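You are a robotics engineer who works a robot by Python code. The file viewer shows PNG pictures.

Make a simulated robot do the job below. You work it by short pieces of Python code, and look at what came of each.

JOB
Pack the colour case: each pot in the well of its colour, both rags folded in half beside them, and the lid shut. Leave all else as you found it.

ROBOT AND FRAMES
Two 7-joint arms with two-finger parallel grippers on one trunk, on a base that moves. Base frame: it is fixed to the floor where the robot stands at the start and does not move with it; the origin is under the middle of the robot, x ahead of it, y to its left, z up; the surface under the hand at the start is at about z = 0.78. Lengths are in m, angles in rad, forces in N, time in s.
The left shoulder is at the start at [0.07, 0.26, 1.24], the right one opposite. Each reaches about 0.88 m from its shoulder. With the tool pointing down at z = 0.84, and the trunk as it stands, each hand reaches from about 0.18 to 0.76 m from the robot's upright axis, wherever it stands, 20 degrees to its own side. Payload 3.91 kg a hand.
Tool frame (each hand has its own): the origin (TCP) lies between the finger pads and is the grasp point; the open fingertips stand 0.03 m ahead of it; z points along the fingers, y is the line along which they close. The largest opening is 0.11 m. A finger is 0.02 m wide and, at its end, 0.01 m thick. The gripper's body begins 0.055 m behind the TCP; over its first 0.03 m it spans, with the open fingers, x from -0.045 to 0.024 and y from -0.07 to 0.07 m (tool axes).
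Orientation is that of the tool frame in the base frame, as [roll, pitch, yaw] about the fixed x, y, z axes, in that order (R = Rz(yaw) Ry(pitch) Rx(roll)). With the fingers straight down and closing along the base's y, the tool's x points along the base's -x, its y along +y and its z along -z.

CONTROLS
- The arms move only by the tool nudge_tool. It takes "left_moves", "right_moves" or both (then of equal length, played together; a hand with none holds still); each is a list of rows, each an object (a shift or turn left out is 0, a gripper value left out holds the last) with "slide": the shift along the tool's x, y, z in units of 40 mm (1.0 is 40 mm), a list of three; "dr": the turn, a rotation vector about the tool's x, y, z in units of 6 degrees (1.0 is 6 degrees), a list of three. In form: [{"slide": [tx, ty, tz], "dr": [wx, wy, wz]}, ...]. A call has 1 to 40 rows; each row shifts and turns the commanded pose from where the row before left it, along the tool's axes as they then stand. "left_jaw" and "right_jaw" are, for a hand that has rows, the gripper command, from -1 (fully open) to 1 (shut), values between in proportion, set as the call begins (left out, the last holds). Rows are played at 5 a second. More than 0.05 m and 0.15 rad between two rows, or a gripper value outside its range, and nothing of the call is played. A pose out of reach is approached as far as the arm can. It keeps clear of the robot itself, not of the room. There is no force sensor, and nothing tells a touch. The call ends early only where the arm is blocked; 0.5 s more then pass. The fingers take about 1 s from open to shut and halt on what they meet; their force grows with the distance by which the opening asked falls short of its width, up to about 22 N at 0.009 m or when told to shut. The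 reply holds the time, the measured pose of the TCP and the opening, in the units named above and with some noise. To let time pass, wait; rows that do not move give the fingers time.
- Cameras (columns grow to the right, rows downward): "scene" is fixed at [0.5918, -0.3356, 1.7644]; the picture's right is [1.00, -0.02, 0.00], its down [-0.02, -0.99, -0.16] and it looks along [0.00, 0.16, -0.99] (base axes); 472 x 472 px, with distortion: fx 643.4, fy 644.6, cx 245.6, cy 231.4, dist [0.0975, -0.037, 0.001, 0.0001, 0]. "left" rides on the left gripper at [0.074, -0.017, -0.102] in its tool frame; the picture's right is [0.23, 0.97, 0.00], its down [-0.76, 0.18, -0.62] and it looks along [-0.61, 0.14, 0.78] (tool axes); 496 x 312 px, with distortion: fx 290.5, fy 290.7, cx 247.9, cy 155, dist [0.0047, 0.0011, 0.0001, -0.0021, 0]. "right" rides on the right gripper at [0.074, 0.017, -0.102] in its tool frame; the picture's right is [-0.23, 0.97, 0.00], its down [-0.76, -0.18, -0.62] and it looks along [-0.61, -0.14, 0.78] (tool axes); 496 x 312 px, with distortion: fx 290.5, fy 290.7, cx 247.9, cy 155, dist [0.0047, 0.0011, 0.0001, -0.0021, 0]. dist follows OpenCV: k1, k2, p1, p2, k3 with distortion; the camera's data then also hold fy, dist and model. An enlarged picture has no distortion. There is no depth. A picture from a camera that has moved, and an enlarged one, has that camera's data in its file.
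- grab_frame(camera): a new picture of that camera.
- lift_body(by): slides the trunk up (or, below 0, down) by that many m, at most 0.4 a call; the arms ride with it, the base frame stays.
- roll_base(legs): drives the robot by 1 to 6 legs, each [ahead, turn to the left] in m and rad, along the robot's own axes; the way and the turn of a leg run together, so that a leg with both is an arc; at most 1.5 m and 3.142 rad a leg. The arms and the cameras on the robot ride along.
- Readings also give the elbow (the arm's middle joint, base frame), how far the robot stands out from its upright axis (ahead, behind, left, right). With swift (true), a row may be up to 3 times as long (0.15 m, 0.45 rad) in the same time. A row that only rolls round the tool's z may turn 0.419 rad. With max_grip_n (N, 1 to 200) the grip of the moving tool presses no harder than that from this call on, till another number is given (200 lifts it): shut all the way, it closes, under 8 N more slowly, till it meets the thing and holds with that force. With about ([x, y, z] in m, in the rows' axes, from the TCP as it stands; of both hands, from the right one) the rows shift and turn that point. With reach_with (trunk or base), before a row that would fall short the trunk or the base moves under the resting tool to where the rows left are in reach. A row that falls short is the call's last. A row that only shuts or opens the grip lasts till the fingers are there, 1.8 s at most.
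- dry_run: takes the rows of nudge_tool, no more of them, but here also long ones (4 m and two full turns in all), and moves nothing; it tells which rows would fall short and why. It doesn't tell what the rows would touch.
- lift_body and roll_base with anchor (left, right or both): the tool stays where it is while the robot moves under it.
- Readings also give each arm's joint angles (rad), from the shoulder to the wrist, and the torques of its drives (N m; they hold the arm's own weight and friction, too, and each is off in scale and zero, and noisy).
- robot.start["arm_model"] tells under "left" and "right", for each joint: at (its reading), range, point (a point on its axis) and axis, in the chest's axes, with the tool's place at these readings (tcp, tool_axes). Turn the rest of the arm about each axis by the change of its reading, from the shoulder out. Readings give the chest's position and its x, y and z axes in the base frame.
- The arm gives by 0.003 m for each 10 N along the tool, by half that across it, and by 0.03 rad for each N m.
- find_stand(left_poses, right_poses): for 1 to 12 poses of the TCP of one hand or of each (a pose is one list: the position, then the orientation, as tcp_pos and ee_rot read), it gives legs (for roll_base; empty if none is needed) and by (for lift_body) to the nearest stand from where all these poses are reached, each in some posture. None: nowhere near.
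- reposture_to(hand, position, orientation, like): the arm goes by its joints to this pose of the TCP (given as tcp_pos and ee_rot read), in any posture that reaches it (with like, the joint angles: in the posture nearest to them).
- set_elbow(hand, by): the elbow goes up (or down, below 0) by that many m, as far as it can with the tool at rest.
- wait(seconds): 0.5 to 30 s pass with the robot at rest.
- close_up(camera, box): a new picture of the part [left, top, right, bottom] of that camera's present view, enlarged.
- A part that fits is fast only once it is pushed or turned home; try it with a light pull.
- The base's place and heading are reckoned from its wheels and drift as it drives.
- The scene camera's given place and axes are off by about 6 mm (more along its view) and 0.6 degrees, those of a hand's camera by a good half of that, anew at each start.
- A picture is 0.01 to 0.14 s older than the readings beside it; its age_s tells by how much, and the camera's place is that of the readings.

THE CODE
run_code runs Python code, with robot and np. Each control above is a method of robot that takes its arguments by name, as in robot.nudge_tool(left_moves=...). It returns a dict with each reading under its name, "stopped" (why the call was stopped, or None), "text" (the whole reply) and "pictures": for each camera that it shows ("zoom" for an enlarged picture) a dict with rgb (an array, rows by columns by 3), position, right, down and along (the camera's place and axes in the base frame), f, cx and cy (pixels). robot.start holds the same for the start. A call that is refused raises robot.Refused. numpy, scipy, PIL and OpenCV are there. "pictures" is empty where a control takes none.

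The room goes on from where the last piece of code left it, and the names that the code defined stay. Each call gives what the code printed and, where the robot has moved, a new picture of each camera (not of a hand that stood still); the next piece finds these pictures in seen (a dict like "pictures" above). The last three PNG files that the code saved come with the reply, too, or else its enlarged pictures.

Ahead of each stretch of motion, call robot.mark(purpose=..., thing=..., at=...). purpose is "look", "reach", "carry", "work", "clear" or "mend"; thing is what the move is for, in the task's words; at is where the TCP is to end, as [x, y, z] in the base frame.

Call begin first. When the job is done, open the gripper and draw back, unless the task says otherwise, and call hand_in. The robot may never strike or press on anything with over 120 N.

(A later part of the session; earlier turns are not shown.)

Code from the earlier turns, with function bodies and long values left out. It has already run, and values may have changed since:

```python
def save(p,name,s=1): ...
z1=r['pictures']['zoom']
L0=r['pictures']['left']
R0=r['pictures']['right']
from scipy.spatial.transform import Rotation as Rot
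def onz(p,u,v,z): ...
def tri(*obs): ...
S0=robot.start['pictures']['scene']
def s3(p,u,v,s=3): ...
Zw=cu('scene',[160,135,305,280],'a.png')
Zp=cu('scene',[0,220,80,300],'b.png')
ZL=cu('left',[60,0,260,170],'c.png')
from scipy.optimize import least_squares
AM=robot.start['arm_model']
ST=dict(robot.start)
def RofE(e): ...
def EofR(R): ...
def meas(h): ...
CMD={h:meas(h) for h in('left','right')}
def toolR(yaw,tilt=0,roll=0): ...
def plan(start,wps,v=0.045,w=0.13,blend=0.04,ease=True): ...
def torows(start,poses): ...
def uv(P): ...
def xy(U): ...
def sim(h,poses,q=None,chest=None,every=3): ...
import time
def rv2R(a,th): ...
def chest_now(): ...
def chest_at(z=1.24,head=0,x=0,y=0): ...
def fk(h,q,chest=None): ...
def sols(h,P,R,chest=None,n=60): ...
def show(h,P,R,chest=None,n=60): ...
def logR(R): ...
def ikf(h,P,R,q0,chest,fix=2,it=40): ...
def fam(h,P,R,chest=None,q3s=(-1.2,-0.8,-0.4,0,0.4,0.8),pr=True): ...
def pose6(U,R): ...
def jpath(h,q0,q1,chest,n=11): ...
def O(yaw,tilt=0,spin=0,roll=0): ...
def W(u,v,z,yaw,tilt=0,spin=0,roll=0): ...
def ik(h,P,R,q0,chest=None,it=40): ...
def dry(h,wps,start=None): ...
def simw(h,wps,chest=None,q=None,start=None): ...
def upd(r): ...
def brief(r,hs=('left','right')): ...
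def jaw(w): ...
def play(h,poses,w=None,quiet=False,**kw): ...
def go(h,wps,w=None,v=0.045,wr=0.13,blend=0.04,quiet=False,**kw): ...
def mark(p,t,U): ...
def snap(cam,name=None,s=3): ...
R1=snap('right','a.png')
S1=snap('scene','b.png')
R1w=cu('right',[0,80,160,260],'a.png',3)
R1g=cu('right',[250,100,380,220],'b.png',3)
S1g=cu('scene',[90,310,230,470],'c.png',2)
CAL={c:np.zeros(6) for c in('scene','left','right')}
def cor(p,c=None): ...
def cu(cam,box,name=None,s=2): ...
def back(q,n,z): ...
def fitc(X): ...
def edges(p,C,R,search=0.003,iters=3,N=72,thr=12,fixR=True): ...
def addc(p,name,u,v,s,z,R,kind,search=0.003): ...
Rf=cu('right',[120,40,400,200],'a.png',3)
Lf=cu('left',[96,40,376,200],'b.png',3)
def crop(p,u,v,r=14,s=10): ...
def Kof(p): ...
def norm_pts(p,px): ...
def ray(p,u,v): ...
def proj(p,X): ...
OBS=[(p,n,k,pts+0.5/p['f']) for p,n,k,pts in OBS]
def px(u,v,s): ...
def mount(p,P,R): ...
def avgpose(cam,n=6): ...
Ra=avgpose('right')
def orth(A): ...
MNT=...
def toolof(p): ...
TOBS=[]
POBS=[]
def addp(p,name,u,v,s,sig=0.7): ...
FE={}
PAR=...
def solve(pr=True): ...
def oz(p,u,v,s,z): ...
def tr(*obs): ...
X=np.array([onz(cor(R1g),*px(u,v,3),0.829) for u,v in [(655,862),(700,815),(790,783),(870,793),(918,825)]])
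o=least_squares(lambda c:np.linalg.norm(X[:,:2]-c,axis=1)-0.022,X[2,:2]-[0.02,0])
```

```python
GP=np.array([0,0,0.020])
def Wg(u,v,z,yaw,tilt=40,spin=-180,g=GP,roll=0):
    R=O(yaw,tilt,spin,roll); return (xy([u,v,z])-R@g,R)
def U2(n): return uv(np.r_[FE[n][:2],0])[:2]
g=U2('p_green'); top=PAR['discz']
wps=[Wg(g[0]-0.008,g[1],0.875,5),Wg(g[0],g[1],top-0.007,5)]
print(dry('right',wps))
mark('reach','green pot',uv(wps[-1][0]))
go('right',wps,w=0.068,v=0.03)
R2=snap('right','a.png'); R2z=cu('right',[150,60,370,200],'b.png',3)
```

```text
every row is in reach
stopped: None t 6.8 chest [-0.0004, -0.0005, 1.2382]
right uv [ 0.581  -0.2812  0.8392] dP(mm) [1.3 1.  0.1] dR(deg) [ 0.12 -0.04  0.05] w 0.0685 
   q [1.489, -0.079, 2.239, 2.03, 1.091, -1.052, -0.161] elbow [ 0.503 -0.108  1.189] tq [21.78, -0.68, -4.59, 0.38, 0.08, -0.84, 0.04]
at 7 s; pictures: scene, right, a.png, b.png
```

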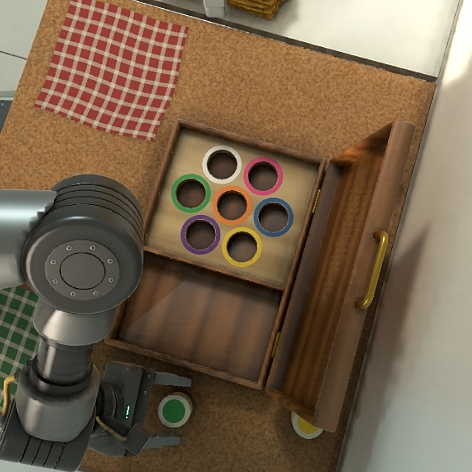

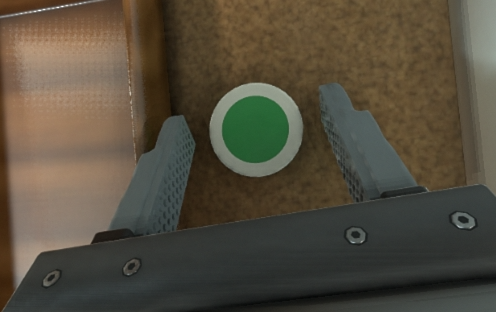

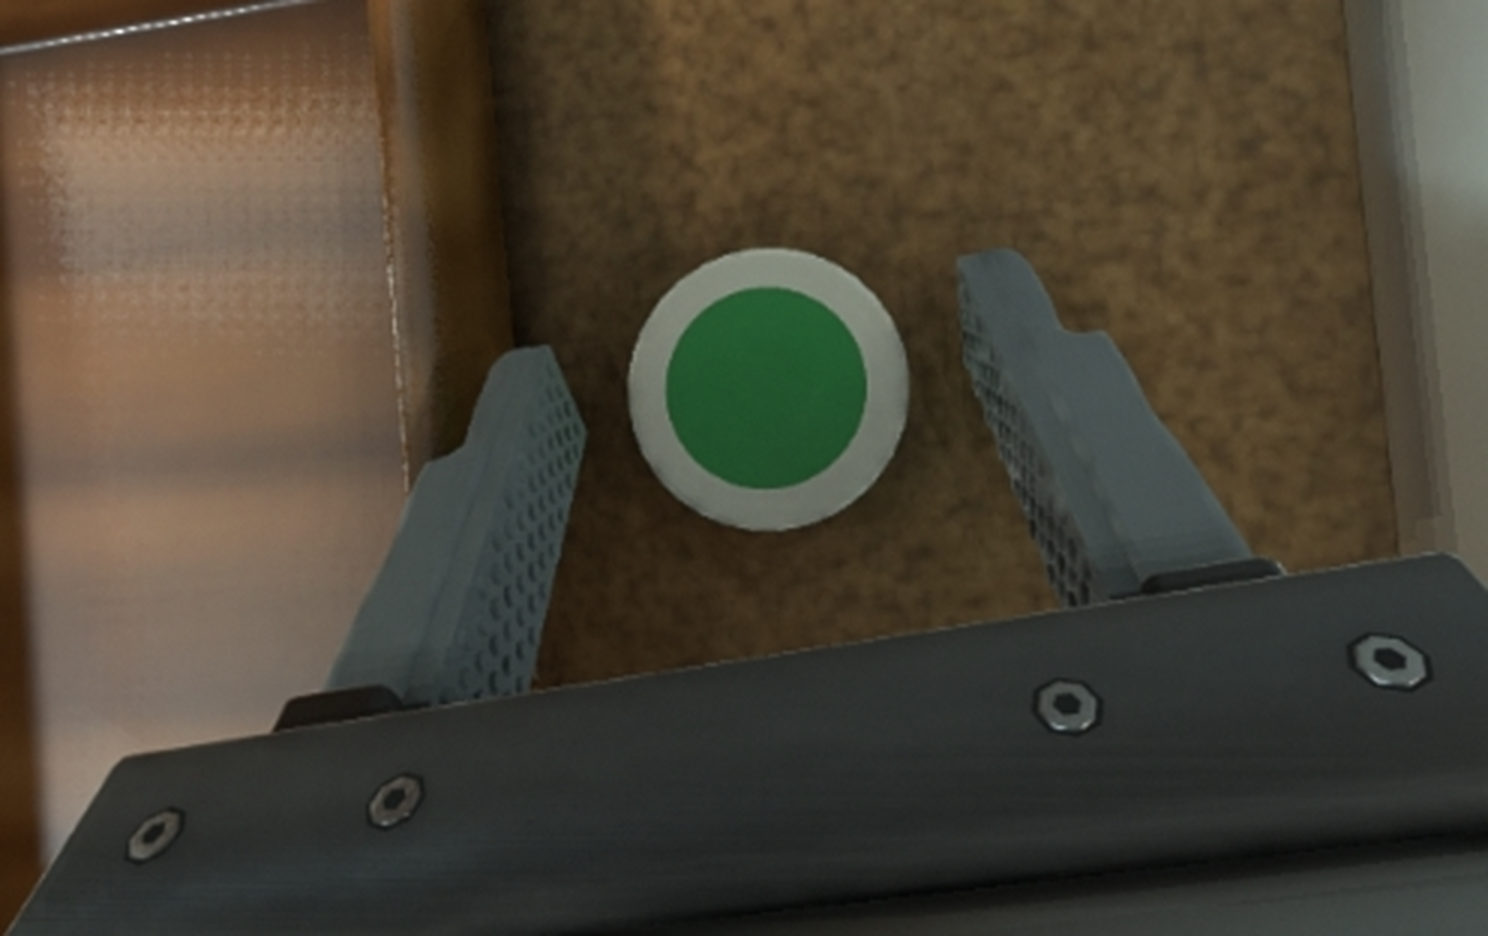

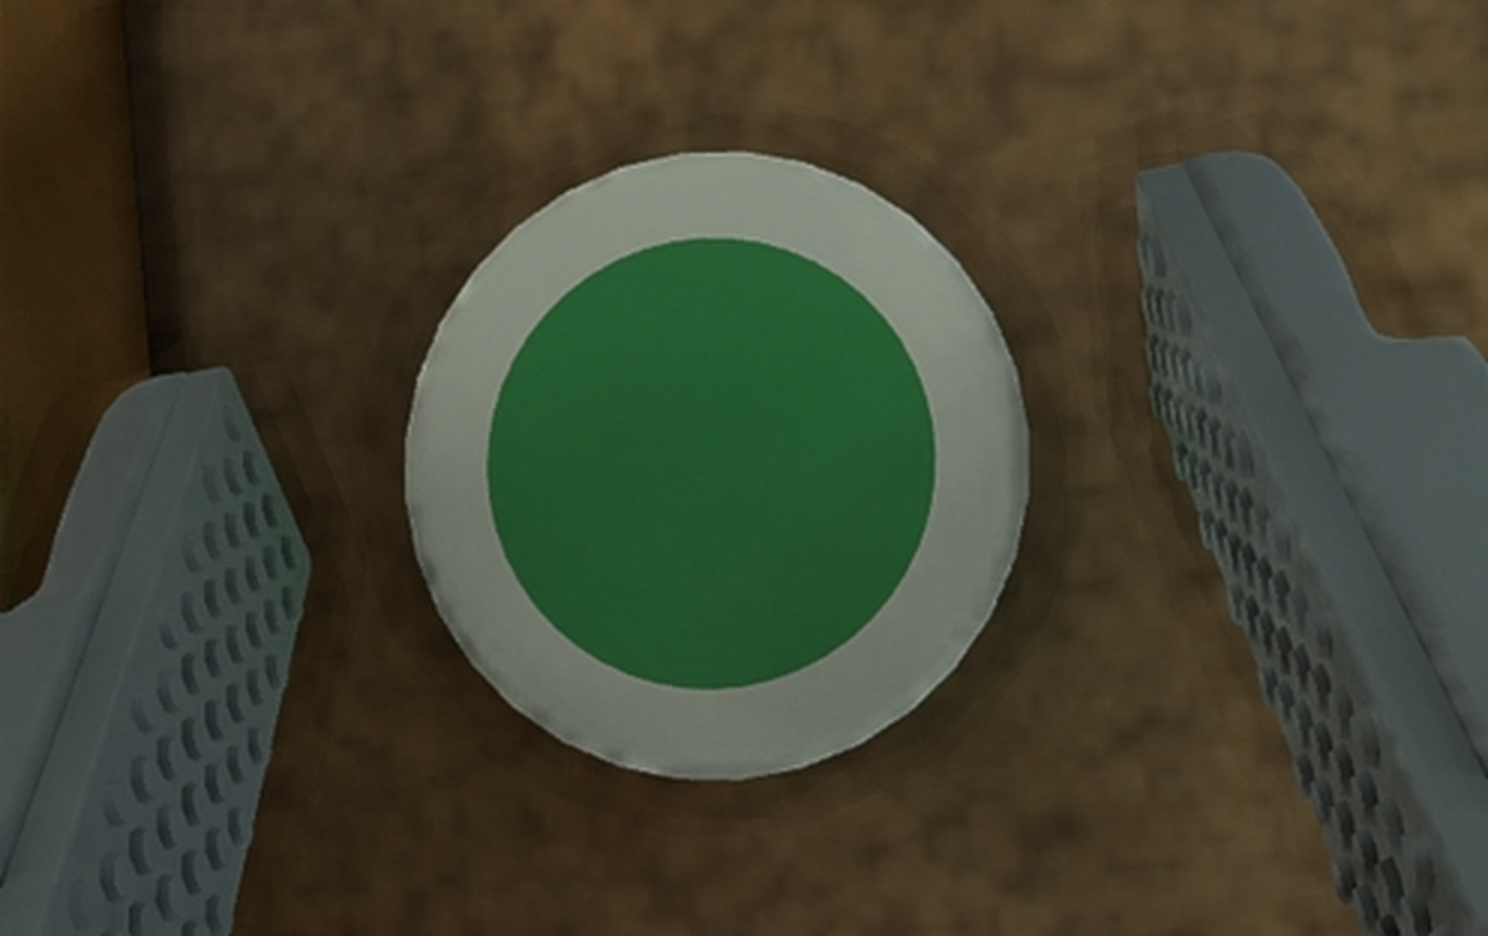

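```python
def addk(p,name,kind,search=0.002,z=None):
    pts,C,R=edges(p,np.r_[FE[name],PAR[kind+'z'] if z is None else z],PAR[kind+'R'],search)
    if pts is None or len(pts)<20: print(name,'failed'); return
    OBS.append((p,name,kind,norm_pts(p,pts))); print(p['cam'],name,len(pts),'off mm',np.round(uv(np.r_[C[:2]-FE[name],0])[:2]*1e3,1),'R %.4f'%R)
addk(R2z,'p_green','disc'); solve(False)
def grip(h,w,n=1,**kw):
    r=upd(robot.nudge_tool(**{h+'_moves':[{}]*n,h+'_jaw':jaw(w)},**kw)); brief(r,(h,)); return r
def held(h,name=None,z=None):
    "disc centre of the held pot in the tool frame (corrected camera), from its size"
    p=cu(h,[150,50,370,190] if h=='right' else [126,50,346,190],name,2); P,R=toolof(p); C=P+R@GP+[0,0,0.007]
    pts,C,Rr=edges(p,C,PAR['discR'],0.004); q=cor(p); C=q['position']+(C-q['position'])*PAR['discR']/Rr
    print('disc uv',np.round(uv(C),4),'in tool',np.round(R.T@(C-P),4),len(pts)); return R.T@(C-P)
print()
grip('right',0)
D=held('right','a.png')
```

```text
right p_green 72 off mm [-0.3 -2.3] R 0.0157
scene [0.  0.6 0.9] [-0.69 -0.46  0.35] sd [1.9 2.3 1.8]
left [-1.  -4.4  8.2] [ 0.12 -0.19 -0.17] sd [0.3 0.7 1.3]
right [-3.3 -2.9 -0.7] [0.01 0.28 0.21] sd [0.2 0.7 1.4]
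{'ringz': (np.float64(0.8033), np.float64(1.7)), 'ringR': (np.float64(0.0301), np.float64(0.1)), 'discz': (np.float64(0.8294), np.float64(1.7)), 'discR': (np.float64(0.0158), np.float64(0.1)), 'sx': (np.float64(0.0237), np.float64(0.7)), 'sz': (np.float64(-0.0641), np.float64(1.3)), 'sy1': (np.float64(0.0452), np.float64(0.5)), 'sy2': (np.float64(0.0248), np.float64(0.3)), 'fx': (np.float64(0.0096), np.float64(0.2)), 'fy': (np.float64(0.0552), np.float64(0.4)), 'fz': (np.float64(0.0291), np.float64(0.8))}
p_green [ 0.5927 -0.282   0.    ]; p_purple [0.7833 0.1582 0.    ]; p_yellow [ 0.7784 -0.2441  0.    ]; w_blue [0.6516 0.0257 0.    ]; w_green [0.5208 0.0264 0.    ]; w_orange [0.5861 0.0261 0.    ]; w_pink [0.6192 0.0823 0.    ]; w_purple [ 0.5532 -0.0303  0.    ]; w_white [0.5535 0.0827 0.    ]; w_yellow [ 0.6185 -0.0306  0.    ]; hL0 [0.707  0.0451 0.8225]; hL1 [0.7065 0.0813 0.8239]; hR0 [ 0.706  -0.1727  0.82  ]; hR1 [ 0.7055 -0.1369  0.8217]; 
stopped: None t 8.0 chest [-0.0003, -0.0003, 1.2382]
right uv [ 0.5807 -0.2809  0.8391] dP(mm) [1.  1.3 0. ] dR(deg) [ 0.12 -0.04  0.05] w 0.0438 
   q [1.489, -0.079, 2.241, 2.032, 1.091, -1.052, -0.161] elbow [ 0.503 -0.108  1.189] tq [21.23, -0.87, -4.47, 0.29, 0.09, -0.65, 0.06]
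disc uv [ 0.5925 -0.2814  0.8298] in tool [ 0.003  -0.0002  0.0138] 72
at 8 s; pictures: scene, right, a.png
```

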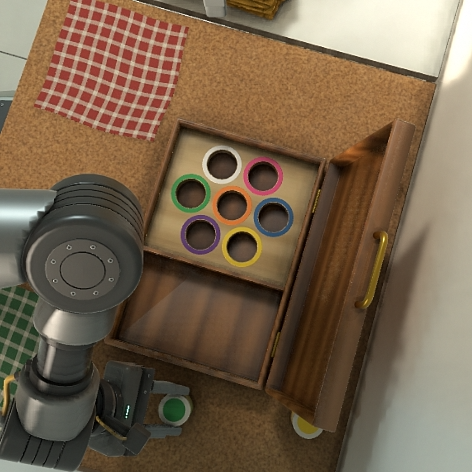

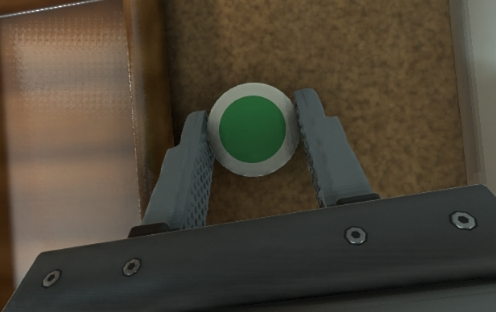

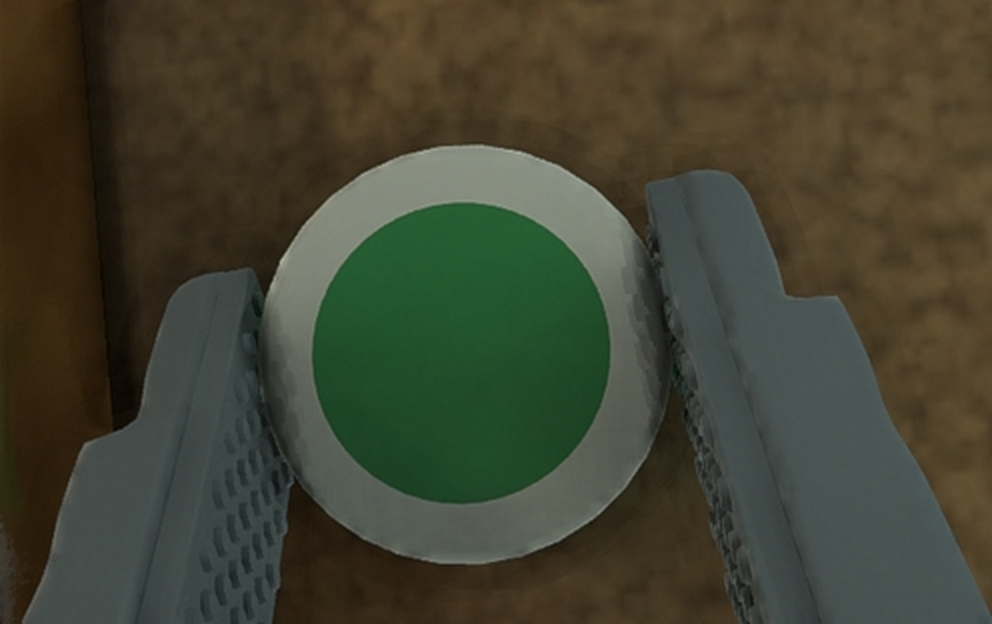

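```python
def lift(by,**kw):
    z0=ST['chest position'][2]; r=upd(robot.lift_body(by=by,**kw))
    for h in CMD:
        if kw.get('anchor') not in (h,'both'): CMD[h]=(CMD[h][0]+[0,0,by],CMD[h][1])
    brief(r); return r
H=0.049
gw=U2('w_green')
mark('carry','green pot',[gw[0],gw[1],0.85])
lift(0.13)
wps=[Wg(0.56,-0.12,0.93,45,g=D),Wg(gw[0],gw[1],0.895,75,g=D),Wg(gw[0],gw[1],0.8033+H+0.010,75,g=D)]
simw('right',wps); print(dry('right',wps))
```

```text
stopped: None t 10.2 chest [0.001, -0.0012, 1.3685]
left uv [0.5265 0.2119 1.3061] dP(mm) [ 0.9 -0.   0.2] dR(deg) [0. 0. 0.] w 0.11 
   q [2.129, -0.019, -1.908, 1.213, -1.463, 0.641, 2.742] elbow [0.309 0.334 1.564] tq [21.83, 4.08, 5.19, -4.11, -0.01, 0.33, 0.05]
right uv [ 0.5822 -0.2817  0.969 ] dP(mm) [ 2.5  0.5 -0.1] dR(deg) [ 0.12 -0.04  0.05] w 0.0438 
   q [1.489, -0.079, 2.239, 2.033, 1.093, -1.052, -0.162] elbow [ 0.502 -0.108  1.318] tq [22.13, -0.41, -5.33, 0.19, 0.25, -0.75, -0.02]
[ 0.552 -0.128  0.939] q [ 1.43 -0.18  2.31  1.92  1.46 -0.91 -0.93] err 0.000 elbow [ 0.48 -0.07  1.29] (vmin -0.11) wrist [ 0.47 -0.21  1.08]
[0.518 0.016 0.904] q [ 1.42 -0.4   2.39  1.68  1.27 -0.72 -0.94] err 0.000 elbow [ 0.44 -0.    1.29] (vmin -0.05) wrist [ 0.49 -0.1   1.05]
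[0.518 0.016 0.871] q [ 1.35 -0.38  2.4   1.58  1.19 -0.74 -0.88] err 0.000 elbow [ 0.44 -0.01  1.27] (vmin -0.01) wrist [ 0.49 -0.1   1.02]
every row is in reach
at 10 s; pictures: scene, right, left
```

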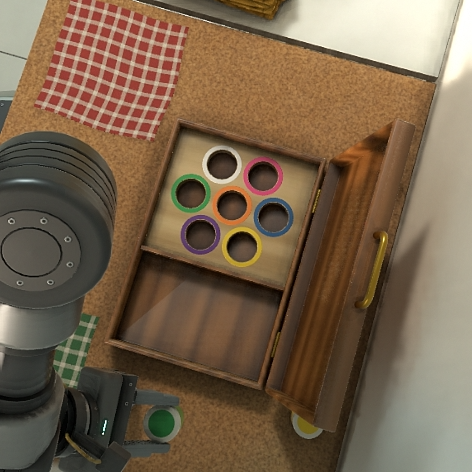

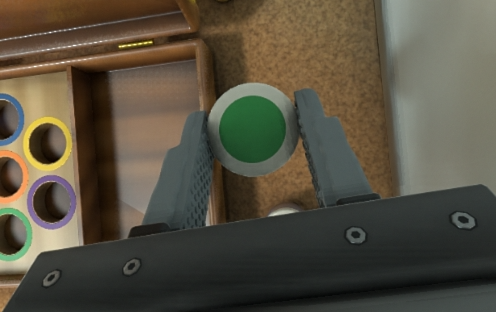

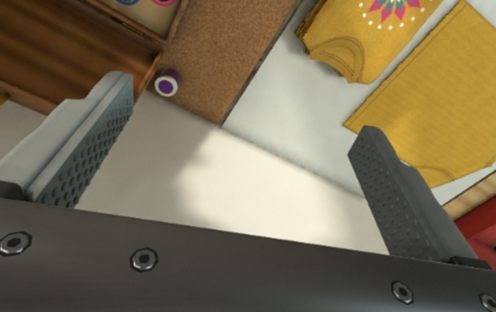

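```python
def sync(h):
    p=robot.grab_frame(camera=h)['pictures'][h]; p['cam']=h; P,R=toolof(p); m=meas(h)
    CMD[h]=((P+m[0])/2,orth(R+m[1]))
L3=snap('left'); L3z=cu('left',[60,0,260,130]); R3=snap('right'); R3w=cu('right',[0,80,130,270])
sync('right'); sync('left')
go('right',wps,v=0.04)
R4=snap('right','a.png')
```

```text
stopped: None t 13.2 chest [-0.0004, -0.0003, 1.3697]
right uv [0.5175 0.0157 0.8696] dP(mm) [-0.6  0.1 -1.4] dR(deg) [-0.18 -0.21  0.05] w 0.0438 
   q [1.356, -0.37, 2.426, 1.583, 1.169, -0.73, -0.89] elbow [ 0.439 -0.01   1.267] tq [23.06, -1.68, -2.96, -0.72, 0.98, -0.64, 0.06]
at 13 s; pictures: scene, right, a.png
```

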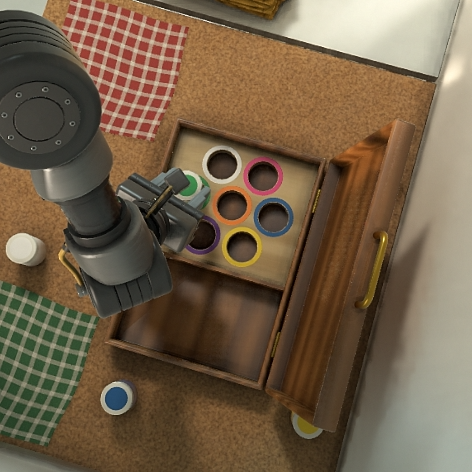

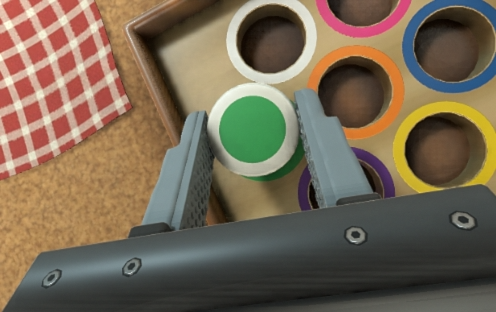

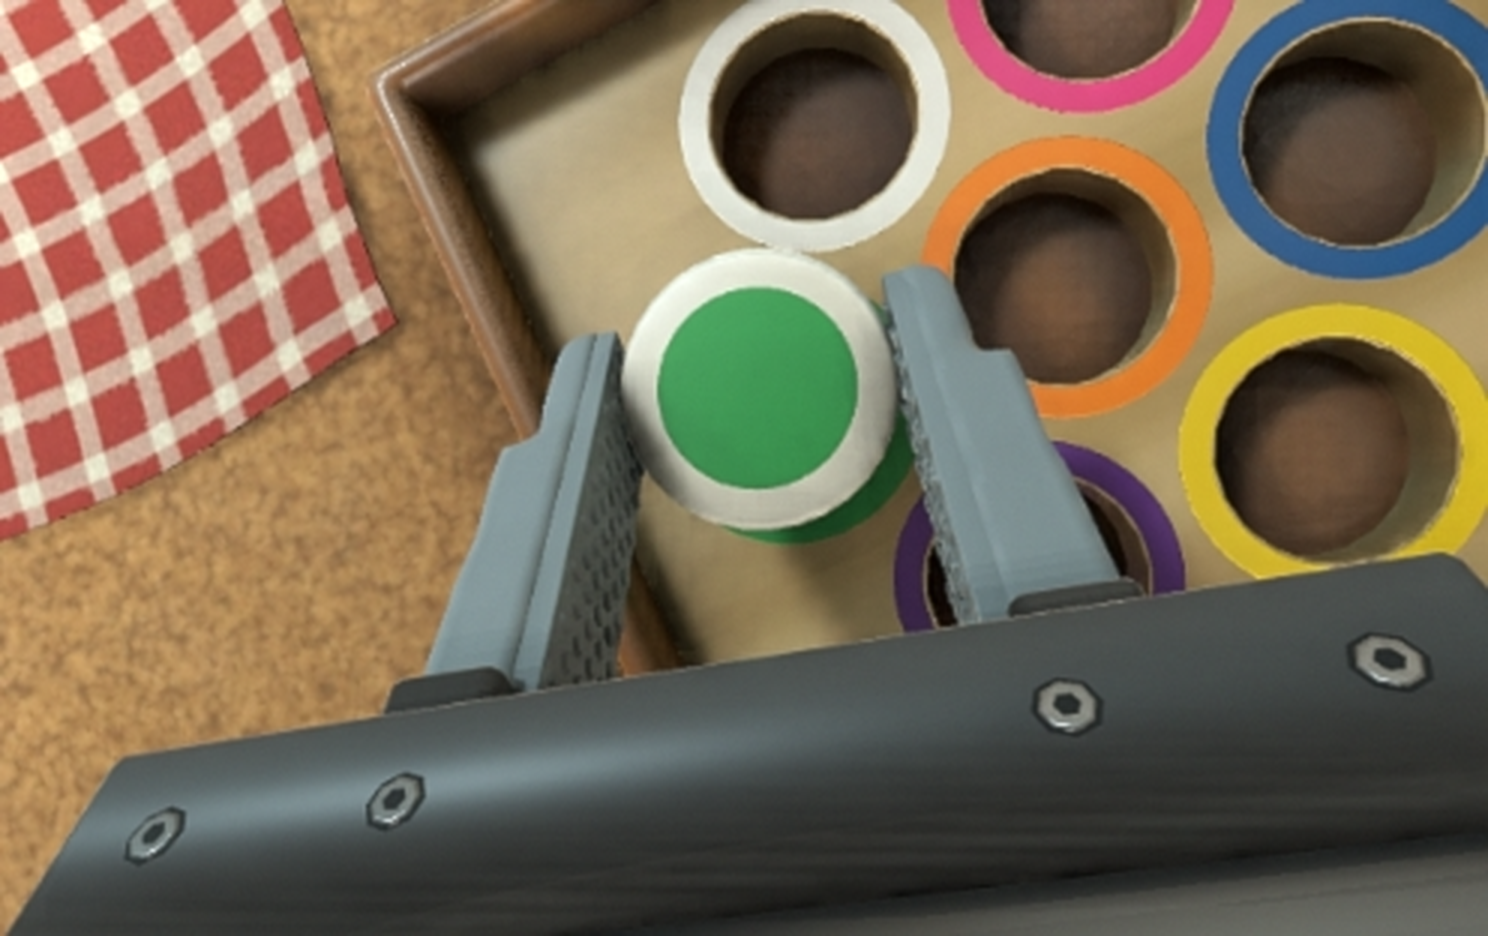

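```python
for n in ['white','orange','blue','yellow']: addk(R4,'w_'+n,'ring')
for n in ['purple','yellow','green']: addk(R3w,'w_'+n,'ring')
addk(L3z,'p_purple','disc',0.003)
solve(False); print()
def local(p,target,names):
    "where this picture puts the target well, from its neighbours"
    offs=[]
    for n in names:
        pts,C,R=edges(p,np.r_[FE['w_'+n],PAR['ringz']],PAR['ringR'],0.002)
        if pts is None or len(pts)<25: continue
        X,_=back(cor(p),norm_pts(p,pts),PAR['ringz']); o=least_squares(lambda c:np.linalg.norm(X[:,:2]-c,axis=1)-PAR['ringR'],C[:2],x_scale=1e-3)
        offs.append(o.x-FE['w_'+n]); print(n,len(pts),np.round(uv(np.r_[offs[-1],0])[:2]*1e3,1),'R %.4f'%R,end='; ')
    T=FE['w_'+target]+np.mean(offs,0); print('\nwell at',uv(np.r_[T,0])); return T
T=local(R4,'green',['white','orange','blue','yellow','purple'])
D=held('right'); P,R=toolof(R4); err=np.r_[T,0]-(P+R@D); err[2]=0; print('needed shift uv mm',uv(err)*1e3)
```

```text
right w_white 48 off mm [-1.2  2.4] R 0.0302
right w_orange 54 off mm [-1.1  2.2] R 0.0302
right w_blue 40 off mm [-1.   2.3] R 0.0301
right w_yellow 44 off mm [-1.   2.1] R 0.0302
right w_purple 65 off mm [-0.1 -0.7] R 0.0302
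right w_yellow 69 off mm [ 0.1 -0.7] R 0.0300
right w_green 48 off mm [-0.1 -0.7] R 0.0302
left p_purple 72 off mm [-1.4  0.8] R 0.0154
scene [-0.8 -0.6 -3.4] [-0.7  -0.47  0.39] sd [1.9 2.2 1.3]
left [-1.  -3.1  5.6] [ 0.11 -0.16 -0.17] sd [0.3 0.6 1.2]
right [-3.3 -1.6 -3.4] [0.02 0.25 0.24] sd [0.2 0.6 1.2]
{'ringz': (np.float64(0.8057), np.float64(1.5)), 'ringR': (np.float64(0.0302), np.float64(0.1)), 'discz': (np.float64(0.8326), np.float64(1.5)), 'discR': (np.float64(0.0158), np.float64(0.1)), 'sx': (np.float64(0.0241), np.float64(0.7)), 'sz': (np.float64(-0.0669), np.float64(1.1)), 'sy1': (np.float64(0.0454), np.float64(0.5)), 'sy2': (np.float64(0.0249), np.float64(0.3)), 'fx': (np.float64(0.0097), np.float64(0.2)), 'fy': (np.float64(0.0556), np.float64(0.4)), 'fz': (np.float64(0.0273), np.float64(0.8))}
p_green [ 0.5914 -0.2821  0.    ]; p_purple [0.7818 0.1588 0.    ]; p_yellow [ 0.777  -0.2441  0.    ]; w_blue [0.6506 0.0261 0.    ]; w_green [0.5195 0.0268 0.    ]; w_orange [0.585  0.0265 0.    ]; w_pink [0.6181 0.0829 0.    ]; w_purple [ 0.5519 -0.0299  0.    ]; w_white [0.5524 0.0833 0.    ]; w_yellow [ 0.6174 -0.0304  0.    ]; hL0 [0.7061 0.0455 0.8248]; hL1 [0.7057 0.0817 0.8261]; hR0 [ 0.7049 -0.1727  0.8223]; hR1 [ 0.7045 -0.1368  0.824 ]; 
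white 48 [-0.2  0.6] R 0.0302; orange 54 [-0.2  0.5] R 0.0302; blue 40 [-0.1  0.6] R 0.0301; yellow 44 [-0.2  0.4] R 0.0302; purple 27 [-0.4  0.6] R 0.0303; 
well at [0.5193 0.0273 0.    ]
disc uv [0.5189 0.0261 0.8653] in tool [ 0.0038 -0.0001  0.0107] 72
needed shift uv mm [0.4419 1.2578 0.    ]
at 13 s; pictures: 065_zoom.png
```

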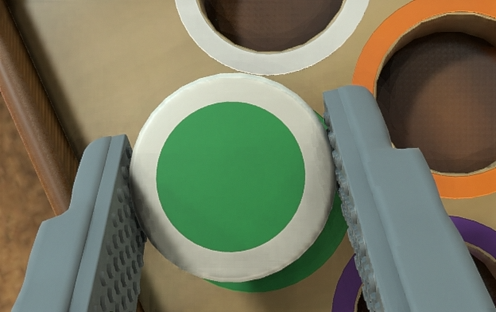

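```python
def shift(h,dP): return (CMD[h][0]+np.array(dP),CMD[h][1])
dz=(PAR['discz']+0.008)-(P+R@D)[2]; print(dz)
go('right',[shift('right',err+[0,0,-0.006]),shift('right',err+[0,0,dz])],v=0.008,blend=0.002)
D2=held('right','a.png'); R5=snap('right','b.png')
```

```text
-0.024767488759745104
stopped: None t 14.6 chest [-0.0002, -0.0008, 1.3697]
right uv [0.5184 0.0178 0.8454] dP(mm) [-0.2  1.1 -0.8] dR(deg) [-0.16 -0.12  0.12] w 0.0438 
   q [1.304, -0.353, 2.433, 1.499, 1.107, -0.733, -0.834] elbow [ 0.44  -0.017  1.251] tq [23.07, -1.91, -2.58, -0.93, 0.93, -0.6, 0.05]
disc uv [0.5204 0.0266 0.8394] in tool [ 0.0038 -0.0001  0.0106] 72
at 15 s; pictures: scene, right, a.png, b.png
```

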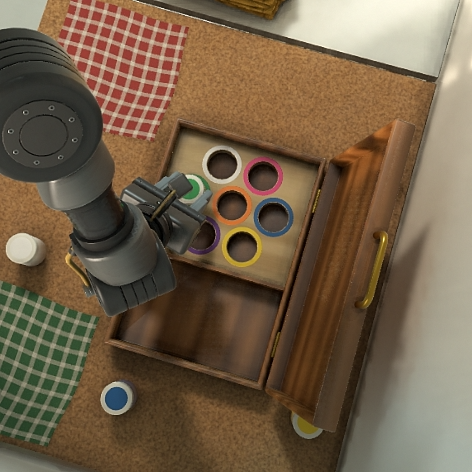

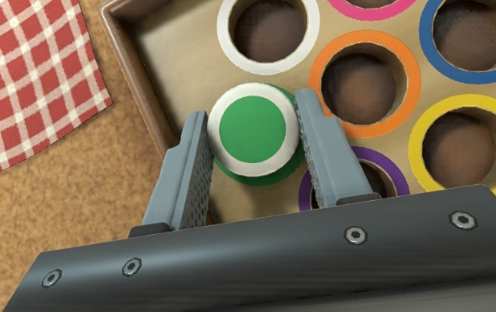

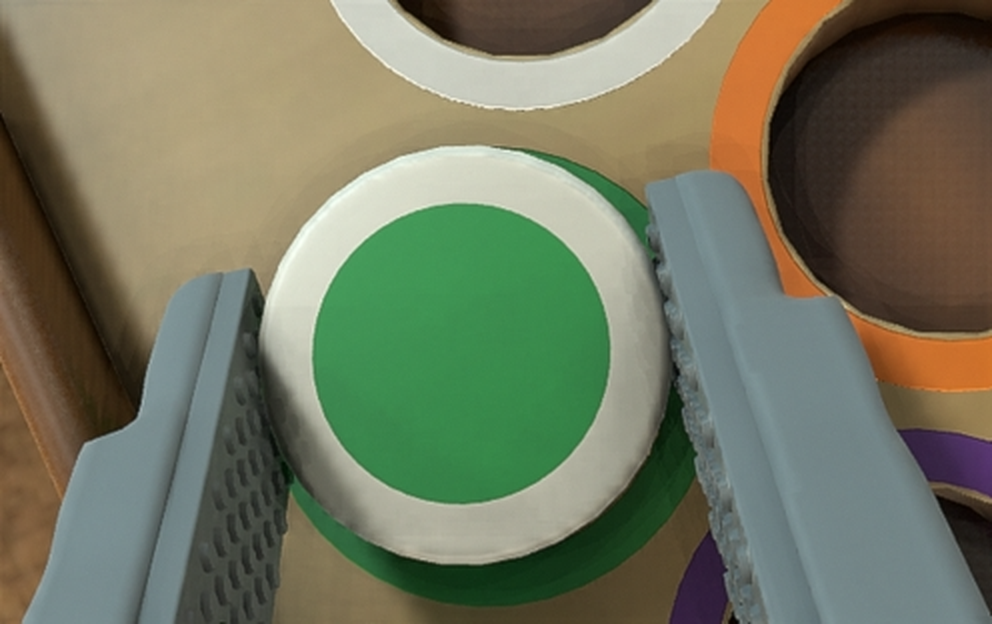

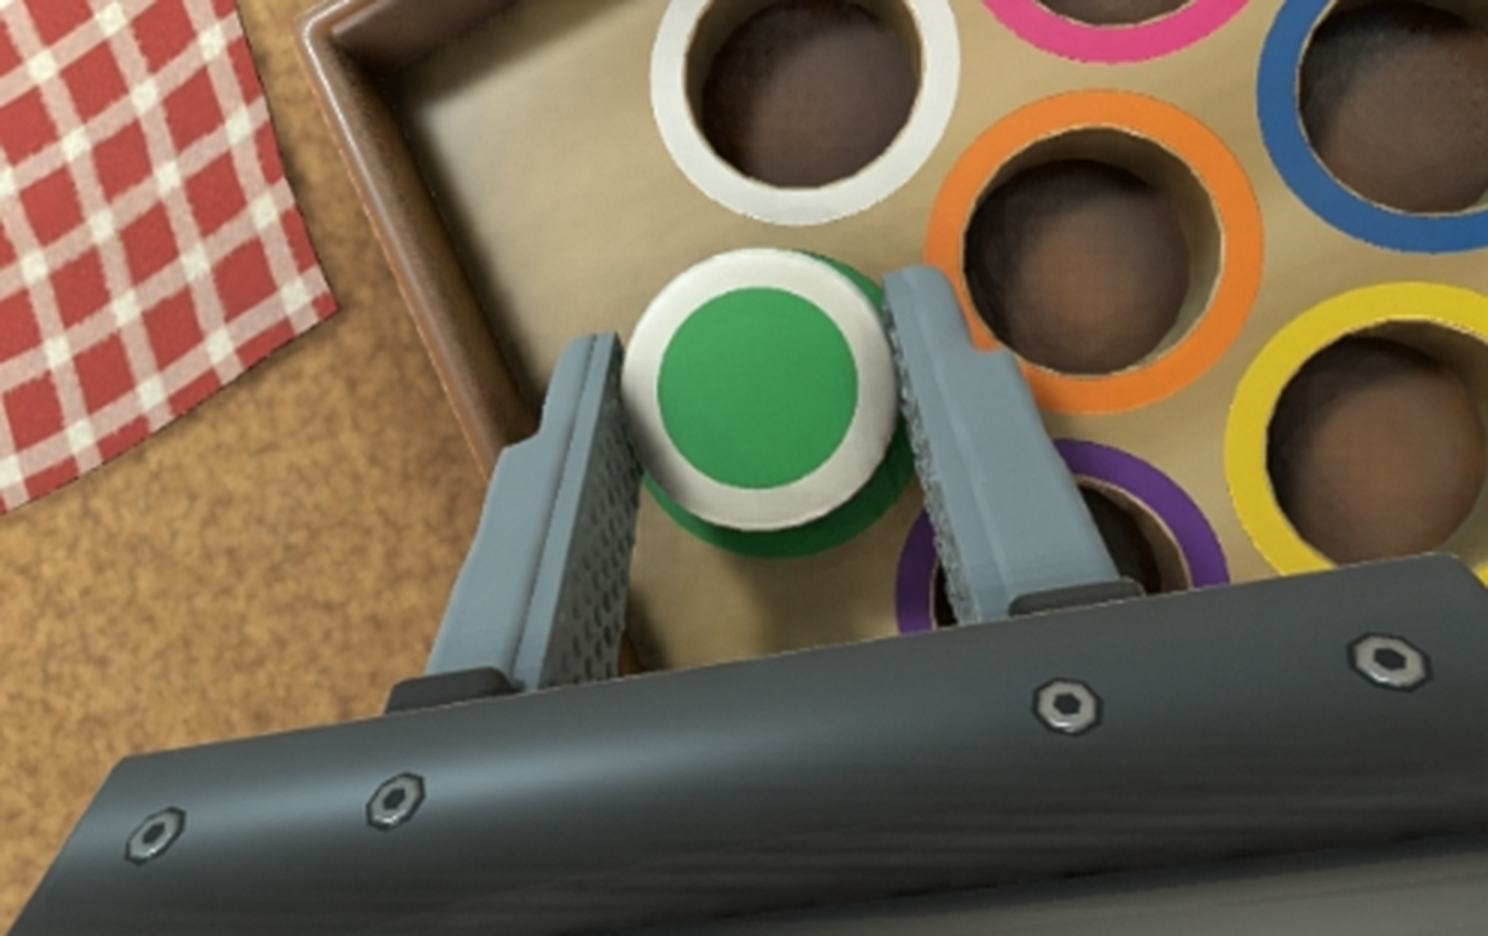

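```python
mark('clear','green pot',uv(CMD['right'][0])+[0,0,0.05])
grip('right',0.054)
D3=held('right','a.png')
Zp2=cu('scene',[0,220,80,300]); print(oz(Zp2,249,329,2,PAR['discz']))
Sb=cu('scene',[80,360,160,440]); addc(Sb,'p_blue',(117.5-80)*5.9,(398-360)*5.9,1,PAR['discz'],0.0158,'disc')
wp=oz(Zp2,249,329,2,PAR['discz']); ww=U2('w_white'); top=PAR['discz']
GP=np.array([0,0,0.019])
def Wg(u,v,z,yaw,tilt=40,spin=-180,g=None,roll=0):
    R=O(yaw,tilt,spin,roll); return (xy([u,v,z])-R@(GP if g is None else g),R)
for yw in (45,60,75):
    wps=[shift('right',[0,0,0.05]),Wg(wp[0]+0.01,wp[1],0.885,yw),Wg(wp[0],wp[1],top-0.009,yw),Wg(wp[0],wp[1],0.89,yw),Wg(ww[0],ww[1],0.89,78),Wg(ww[0],ww[1],0.83,78)]
    simw('right',wps); print(dry('right',wps))
```

```text
stopped: None t 15.4 chest [-0.0003, -0.0008, 1.3697]
right uv [0.5188 0.0178 0.8457] dP(mm) [ 0.3  1.1 -0.5] dR(deg) [-0.16 -0.12  0.12] w 0.0536 
   q [1.304, -0.353, 2.433, 1.499, 1.107, -0.731, -0.834] elbow [ 0.44  -0.017  1.251] tq [21.65, -1.29, -2.64, -1.11, 0.92, -0.55, 0.02]
disc uv [0.5212 0.0264 0.8392] in tool [0.0034 0.0003 0.0109] 72
[ 0.3107 -0.1237  0.8326]
scene p_blue 72 [ 0.5087 -0.2877  0.8326] R 0.0159
[0.519 0.017 0.896] q [ 1.41 -0.39  2.41  1.65  1.23 -0.72 -0.92] err 0.000 elbow [ 0.44 -0.    1.29] (vmin -0.01) wrist [ 0.49 -0.1   1.04]
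[ 0.312 -0.132  0.9  ] q [ 1.14 -0.4   2.57  2.2   1.47 -1.38 -1.18] err 0.086 elbow [ 0.4  -0.01  1.2 ] (vmin -0.04) wrist [ 0.27 -0.15  1.03]
[ 0.302 -0.132  0.838] q [ 0.91 -0.4   2.46  1.96  1.47 -1.5  -1.09] err 0.075 elbow [ 0.36 -0.02  1.13] (vmin -0.02) wrist [ 0.24 -0.17  0.96]
[ 0.302 -0.132  0.905] q [ 1.14 -0.4   2.57  2.21  1.47 -1.37 -1.18] err 0.091 elbow [ 0.4  -0.01  1.2 ] (vmin -0.01) wrist [ 0.26 -0.15  1.04]
[0.55  0.071 0.905] q [ 1.49 -0.39  2.55  1.5   1.02 -0.56 -0.77] err 0.072 elbow [ 0.44 -0.    1.32] (vmin -0.02) wrist [ 0.52 -0.05  1.05]
[0.55  0.071 0.845] q [ 1.35 -0.34  2.56  1.31  0.92 -0.55 -0.7 ] err 0.000 elbow [ 0.44 -0.02  1.26] (vmin -0.02) wrist [ 0.52 -0.05  0.99]
right hand would fall short: row 2, 3, 4, 5 (row 2: joint 3, 5 at its end (1 is at the shoulder); short by 0.158 m and 0.314 rad; another posture of the arm reaches the last pose; with reach_with the robot looks for a place from which the rows are in reach)
[0.519 0.017 0.896] q [ 1.41 -0.39  2.41  1.65  1.23 -0.72 -0.92] err 0.000 elbow [ 0.44 -0.    1.29] (vmin -0.01) wrist [ 0.49 -0.1   1.04]
[ 0.315 -0.134  0.9  ] q [ 1.24 -0.18  2.57  2.17  1.47 -0.92 -1.54] err 0.089 elbow [ 0.46 -0.07  1.22] (vmin -0.07) wrist [ 0.32 -0.19  1.04]
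[ 0.305 -0.134  0.838] q [ 1.02 -0.22  2.57  1.94  1.47 -1.11 -1.47] err 0.081 elbow [ 0.42 -0.07  1.15] (vmin -0.07) wrist [ 0.29 -0.19  0.97]
[ 0.305 -0.134  0.905] q [ 1.24 -0.2   2.57  2.19  1.47 -0.93 -1.54] err 0.095 elbow [ 0.46 -0.07  1.22] (vmin -0.07) wrist [ 0.32 -0.19  1.05]
[0.55  0.071 0.905] q [ 1.49 -0.39  2.53  1.5   1.03 -0.56 -0.76] err 0.073 elbow [0.44 0.   1.32] (vmin -0.05) wrist [ 0.52 -0.05  1.05]
[0.55  0.071 0.845] q [ 1.34 -0.34  2.55  1.31  0.92 -0.55 -0.69] err 0.000 elbow [ 0.44 -0.02  1.26] (vmin -0.02) wrist [ 0.52 -0.05  0.99]
right hand would fall short: row 2, 3, 4, 5 (row 2: joint 3, 5 at its end (1 is at the shoulder); short by 0.153 m and 0.157 rad; another posture of the arm reaches the last pose; with reach_with the robot looks for a place from which the rows are in reach)
[0.519 0.017 0.896] q [ 1.41 -0.39  2.41  1.65  1.23 -0.72 -0.92] err 0.000 elbow [ 0.44 -0.    1.29] (vmin -0.01) wrist [ 0.49 -0.1   1.04]
[ 0.318 -0.135  0.9  ] q [ 1.3   0.    2.57  2.16  1.47 -0.57 -1.9 ] err 0.068 elbow [ 0.49 -0.14  1.24] (vmin -0.14) wrist [ 0.35 -0.24  1.06]
[ 0.308 -0.135  0.838] q [ 1.08 -0.1   2.57  1.91  1.47 -0.78 -1.73] err 0.066 elbow [ 0.45 -0.11  1.17] (vmin -0.12) wrist [ 0.32 -0.22  0.98]
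[ 0.308 -0.135  0.905] q [ 1.31  0.01  2.57  2.2   1.47 -0.55 -1.93] err 0.074 elbow [ 0.49 -0.14  1.25] (vmin -0.14) wrist [ 0.35 -0.24  1.06]
[0.55  0.071 0.905] q [ 1.48 -0.4   2.52  1.5   1.04 -0.57 -0.75] err 0.057 elbow [0.44 0.   1.31] (vmin -0.10) wrist [ 0.52 -0.05  1.05]
[0.55  0.071 0.845] q [ 1.34 -0.35  2.54  1.31  0.93 -0.56 -0.68] err 0.000 elbow [ 0.44 -0.02  1.26] (vmin -0.02) wrist [ 0.52 -0.05  0.99]
right hand would fall short: row 2, 3, 4, 5 (row 2: joint 3, 5 at its end (1 is at the shoulder); short by 0.145 m and 0.0 rad; another posture of the arm reaches the last pose; with reach_with the robot looks for a place from which the rows are in reach)
at 15 s; pictures: scene, right, a.png
```

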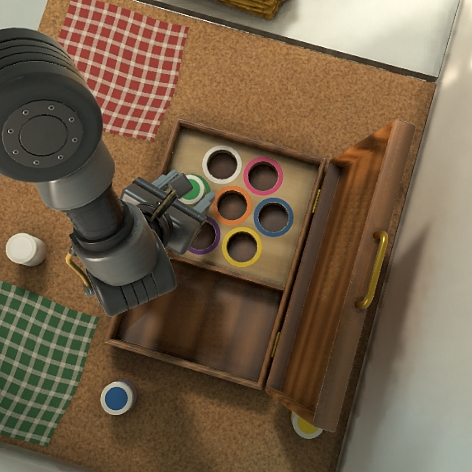

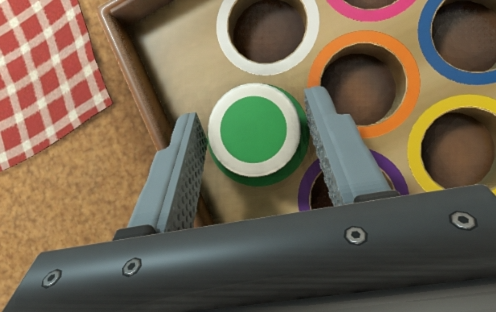

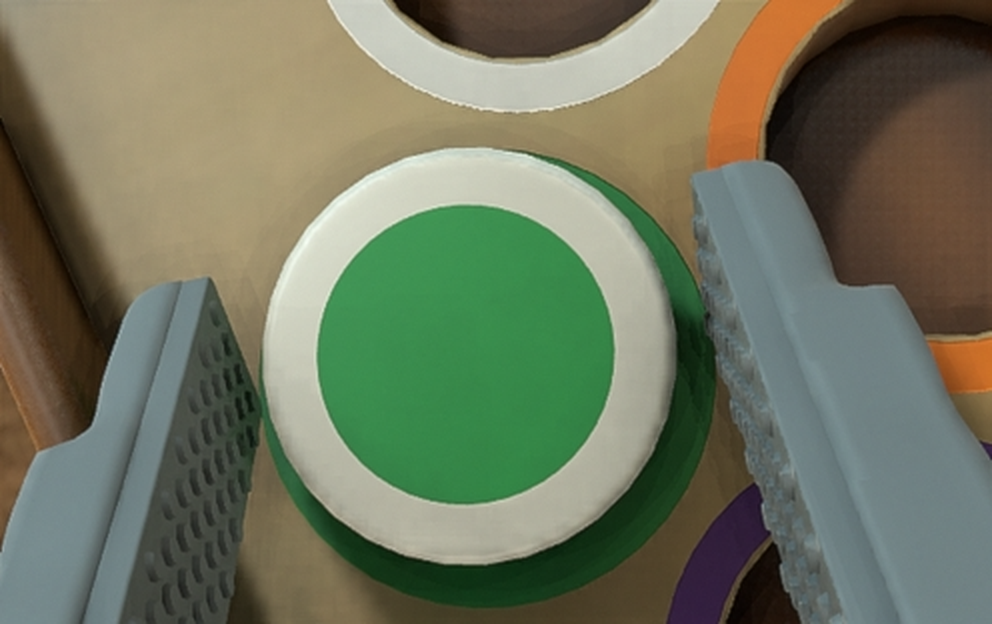

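```python
SEED={'C':[1.2,-0.1,2.3,1.8,0.8,-0.6,0],'B':[1.2,0.4,-1.8,1.6,-0.9,-0.3,0],'A':[0.3,0.2,0,1.6,0,-1.3,0]}
Q3={'C':(1.6,2.0,2.3,2.53),'B':(-2.5,-2.1,-1.7,-1.3,-0.9),'A':(-0.5,0,0.5)}
def best(h,Wp,chest,f,wall=-0.32):
    lo,hi=np.array(AM[h]['range']).T; bs=None
    for q3 in Q3[f]:
        q0=np.array(SEED[f]); q0[2]=q3
        T=fk(h,q0,chest)[1]; a=T.T@Wp[1]; q0[6]+=np.arctan2(a[1,0]-a[0,1],a[0,0]+a[1,1])*(1 if h=='right' else -1)
        q,e=ikf(h,*Wp,q0,chest,it=25)
        if e>1e-3: continue
        pts=fk(h,q,chest)[2]
        if uv(pts[3])[1]<wall or pts[3][2]<0.9: continue
        m=np.minimum(q-lo,hi-q); m[2]+=0.2; m=m[:6].min()
        if m>0 and (bs is None or m>bs[0]): bs=(m,q,uv(pts[3]))
    return bs
t=time.time()
for h,f,yaws in (('right','C',range(-180,180,30)),('left','B',range(-150,1,30))):
  for cz in (1.24,1.37,1.43):
    for tilt in (0,20,40):
        s=''
        for yw in (yaws if tilt else [0]):
            b=best(h,Wg(wp[0],wp[1],0.85,yw,tilt),chest_at(cz),f)
            if b: s+=' %d:%.2f(q7 %.1f)'%(yw,b[0],b[1][6])
        print(h,cz,tilt,s)
print(time.time()-t)
```

```text
right 1.24 0 
right 1.24 20  150:0.02(q7 -2.6)
right 1.24 40  120:0.15(q7 -2.5) 150:0.22(q7 -2.6)
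right 1.37 0 
right 1.37 20  90:0.15(q7 -1.9) 120:0.11(q7 -2.1) 150:0.02(q7 -2.4)
right 1.37 40  -180:0.04(q7 -2.6) 120:0.11(q7 -2.3) 150:0.23(q7 -2.4)
right 1.43 0 
right 1.43 20  60:0.04(q7 -1.0) 90:0.12(q7 -1.6) 120:0.11(q7 -1.9) 150:0.04(q7 -2.2)
right 1.43 40  -180:0.09(q7 -2.5) 120:0.13(q7 -2.1) 150:0.24(q7 -2.3)
left 1.24 0 
left 1.24 20  -90:0.03(q7 -1.5)
left 1.24 40  -120:0.18(q7 -2.3) -90:0.28(q7 -1.8) -60:0.23(q7 -1.3) -30:0.14(q7 -1.4)
left 1.37 0 
left 1.37 20  -120:0.01(q7 -2.8) -90:0.11(q7 -2.3) -60:0.14(q7 -2.0) -30:0.03(q7 -0.9)
left 1.37 40  -120:0.13(q7 -2.8) -90:0.32(q7 -2.3) -60:0.38(q7 -2.7) -30:0.29(q7 -2.9)
left 1.43 0 
left 1.43 20  -90:0.12(q7 -2.7) -60:0.19(q7 -2.5) -30:0.10(q7 -1.4)
left 1.43 40  -120:0.05(q7 -3.0) -90:0.29(q7 -2.5) -60:0.37(q7 -2.4) -30:0.28(q7 -2.7)
2.5174953937530518
at 15 s; pictures: none, as the robot has not moved
```

```python
for tl,yw,yp in ((35,125,85),(30,115,90),(40,135,80)):
    wps=[shift('right',[0,0,0.05]),Wg(0.42,-0.04,0.89,(75+yw)/2+8,tl),Wg(wp[0]+0.005,wp[1],0.875,yw,tl),Wg(wp[0],wp[1],top-0.009,yw,tl),Wg(wp[0],wp[1],0.89,yw,tl),Wg(0.44,-0.02,0.895,(yp+yw)/2+8,tl),Wg(ww[0],ww[1],0.89,yp,tl),Wg(ww[0],ww[1],0.83,yp,tl)]
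    simw('right',wps); print(dry('right',wps))
```

```text
[0.519 0.017 0.896] q [ 1.41 -0.39  2.41  1.65  1.23 -0.72 -0.92] err 0.000 elbow [ 0.44 -0.    1.29] (vmin -0.01) wrist [ 0.49 -0.1   1.04]
[ 0.423 -0.05   0.906] q [ 1.38 -0.33  2.32  1.84  1.47 -0.38 -1.68] err 0.000 elbow [ 0.45 -0.02  1.28] (vmin -0.02) wrist [ 0.46 -0.15  1.06]
[ 0.322 -0.133  0.891] q [ 1.26 -0.21  2.35  2.04  1.46 -0.28 -2.29] err 0.000 elbow [ 0.46 -0.07  1.23] (vmin -0.07) wrist [ 0.38 -0.22  1.05]
[ 0.317 -0.133  0.839] q [ 1.16 -0.2   2.38  1.86  1.4  -0.34 -2.18] err 0.000 elbow [ 0.45 -0.08  1.2 ] (vmin -0.08) wrist [ 0.38 -0.22  0.99]
[ 0.317 -0.133  0.906] q [ 1.29 -0.21  2.35  2.1   1.47 -0.26 -2.34] err 0.000 elbow [ 0.47 -0.07  1.24] (vmin -0.07) wrist [ 0.38 -0.22  1.06]
[ 0.444 -0.03   0.911] q [ 1.44 -0.33  2.38  1.74  1.37 -0.27 -1.62] err 0.000 elbow [ 0.46 -0.02  1.3 ] (vmin -0.05) wrist [ 0.49 -0.13  1.07]
[0.551 0.072 0.906] q [ 1.51 -0.4   2.52  1.45  1.01 -0.41 -0.78] err 0.000 elbow [0.44 0.   1.32] (vmin -0.02) wrist [ 0.54 -0.04  1.06]
[0.551 0.072 0.846] q [ 1.36 -0.35  2.54  1.26  0.92 -0.4  -0.73] err 0.000 elbow [ 0.44 -0.02  1.27] (vmin -0.02) wrist [ 0.54 -0.04  1.  ]
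every row is in reach
[0.519 0.017 0.896] q [ 1.41 -0.39  2.41  1.65  1.23 -0.72 -0.92] err 0.000 elbow [ 0.44 -0.    1.29] (vmin -0.01) wrist [ 0.49 -0.1   1.04]
[ 0.422 -0.049  0.906] q [ 1.4  -0.4   2.33  1.91  1.39 -0.46 -1.58] err 0.000 elbow [ 0.44 -0.    1.29] (vmin -0.00) wrist [ 0.44 -0.14  1.07]
[ 0.32  -0.132  0.891] q [ 1.26 -0.21  2.38  2.14  1.47 -0.44 -2.24] err 0.000 elbow [ 0.46 -0.07  1.23] (vmin -0.07) wrist [ 0.36 -0.22  1.06]
[ 0.315 -0.132  0.84 ] q [ 1.15 -0.22  2.4   1.96  1.4  -0.51 -2.11] err 0.000 elbow [ 0.44 -0.07  1.2 ] (vmin -0.07) wrist [ 0.35 -0.22  1.  ]
[ 0.315 -0.132  0.906] q [ 1.29 -0.2   2.39  2.2   1.47 -0.42 -2.3 ] err 0.000 elbow [ 0.47 -0.07  1.24] (vmin -0.07) wrist [ 0.35 -0.22  1.07]
[ 0.443 -0.029  0.911] q [ 1.47 -0.4   2.38  1.81  1.3  -0.33 -1.54] err 0.000 elbow [0.44 0.   1.31] (vmin -0.04) wrist [ 0.48 -0.12  1.08]
[0.552 0.074 0.906] q [ 1.54 -0.4   2.57  1.42  0.94 -0.27 -0.81] err 0.000 elbow [0.44 0.   1.33] (vmin 0.00) wrist [ 0.55 -0.02  1.07]
[0.552 0.074 0.846] q [ 1.39 -0.36  2.57  1.23  0.87 -0.26 -0.76] err 0.000 elbow [ 0.44 -0.01  1.28] (vmin -0.01) wrist [ 0.55 -0.02  1.01]
every row is in reach
[0.519 0.017 0.896] q [ 1.41 -0.39  2.41  1.65  1.23 -0.72 -0.92] err 0.000 elbow [ 0.44 -0.    1.29] (vmin -0.01) wrist [ 0.49 -0.1   1.04]
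[ 0.425 -0.051  0.905] q [ 1.38 -0.25  2.39  1.75  1.47 -0.26 -1.76] err 0.000 elbow [ 0.47 -0.05  1.28] (vmin -0.05) wrist [ 0.47 -0.16  1.05]
[ 0.324 -0.132  0.89 ] q [ 1.26 -0.21  2.33  1.92  1.45 -0.12 -2.31] err 0.000 elbow [ 0.46 -0.07  1.23] (vmin -0.07) wrist [ 0.41 -0.22  1.04]
[ 0.319 -0.132  0.838] q [ 1.16 -0.19  2.37  1.75  1.4  -0.18 -2.21] err 0.000 elbow [ 0.45 -0.08  1.2 ] (vmin -0.08) wrist [ 0.41 -0.22  0.98]
[ 0.319 -0.132  0.905] q [ 1.28 -0.22  2.32  1.99  1.47 -0.11 -2.36] err 0.000 elbow [ 0.46 -0.06  1.24] (vmin -0.07) wrist [ 0.41 -0.22  1.05]
[ 0.445 -0.031  0.91 ] q [ 1.43 -0.26  2.42  1.67  1.41 -0.2  -1.67] err 0.000 elbow [ 0.47 -0.05  1.29] (vmin -0.06) wrist [ 0.5  -0.14  1.06]
[0.55  0.071 0.905] q [ 1.5  -0.37  2.57  1.48  1.03 -0.52 -0.81] err 0.000 elbow [ 0.45 -0.01  1.32] (vmin -0.04) wrist [ 0.53 -0.05  1.05]
[0.55  0.071 0.845] q [ 1.35 -0.32  2.57  1.29  0.94 -0.52 -0.73] err 0.000 elbow [ 0.45 -0.02  1.26] (vmin -0.02) wrist [ 0.53 -0.05  0.99]
every row is in reach
at 15 s; pictures: scene
```

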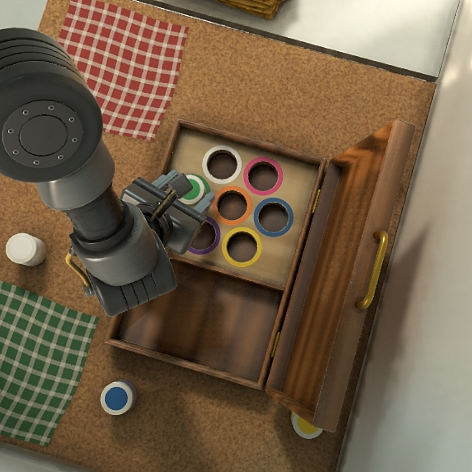

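```python
sync('right')
wps=[shift('right',[0,0,0.045]),Wg(0.42,-0.04,0.885,110),Wg(wp[0]+0.004,wp[1]-0.004,0.86,133)]
mark('reach','white pot',uv(Wg(wp[0],wp[1],top-0.009,133)[0]))
go('right',wps,v=0.04,blend=0.02)
p=cu('right',[150,50,370,190],'a.png',2)
pts,C,Rr=edges(p,np.r_[xy(wp)[:2],top],0.0221,0.004); print(len(pts),uv(C),Rr)
```

```text
stopped: None t 18.1 chest [0.0011, 0.0003, 1.3687]
right uv [ 0.3222 -0.1367  0.8756] dP(mm) [-0.8 -0.1  1. ] dR(deg) [ 0.02  0.05 -0.08] w 0.0536 
   q [1.278, -0.126, 2.449, 1.901, 1.335, -0.112, -2.313] elbow [ 0.477 -0.093  1.238] tq [19.45, -0.34, -2.61, 1.67, 0.96, 0.36, 0.05]
29 [ 0.3111 -0.1241  0.8326] 0.021921928985066227
at 18 s; pictures: scene, right, a.png
```

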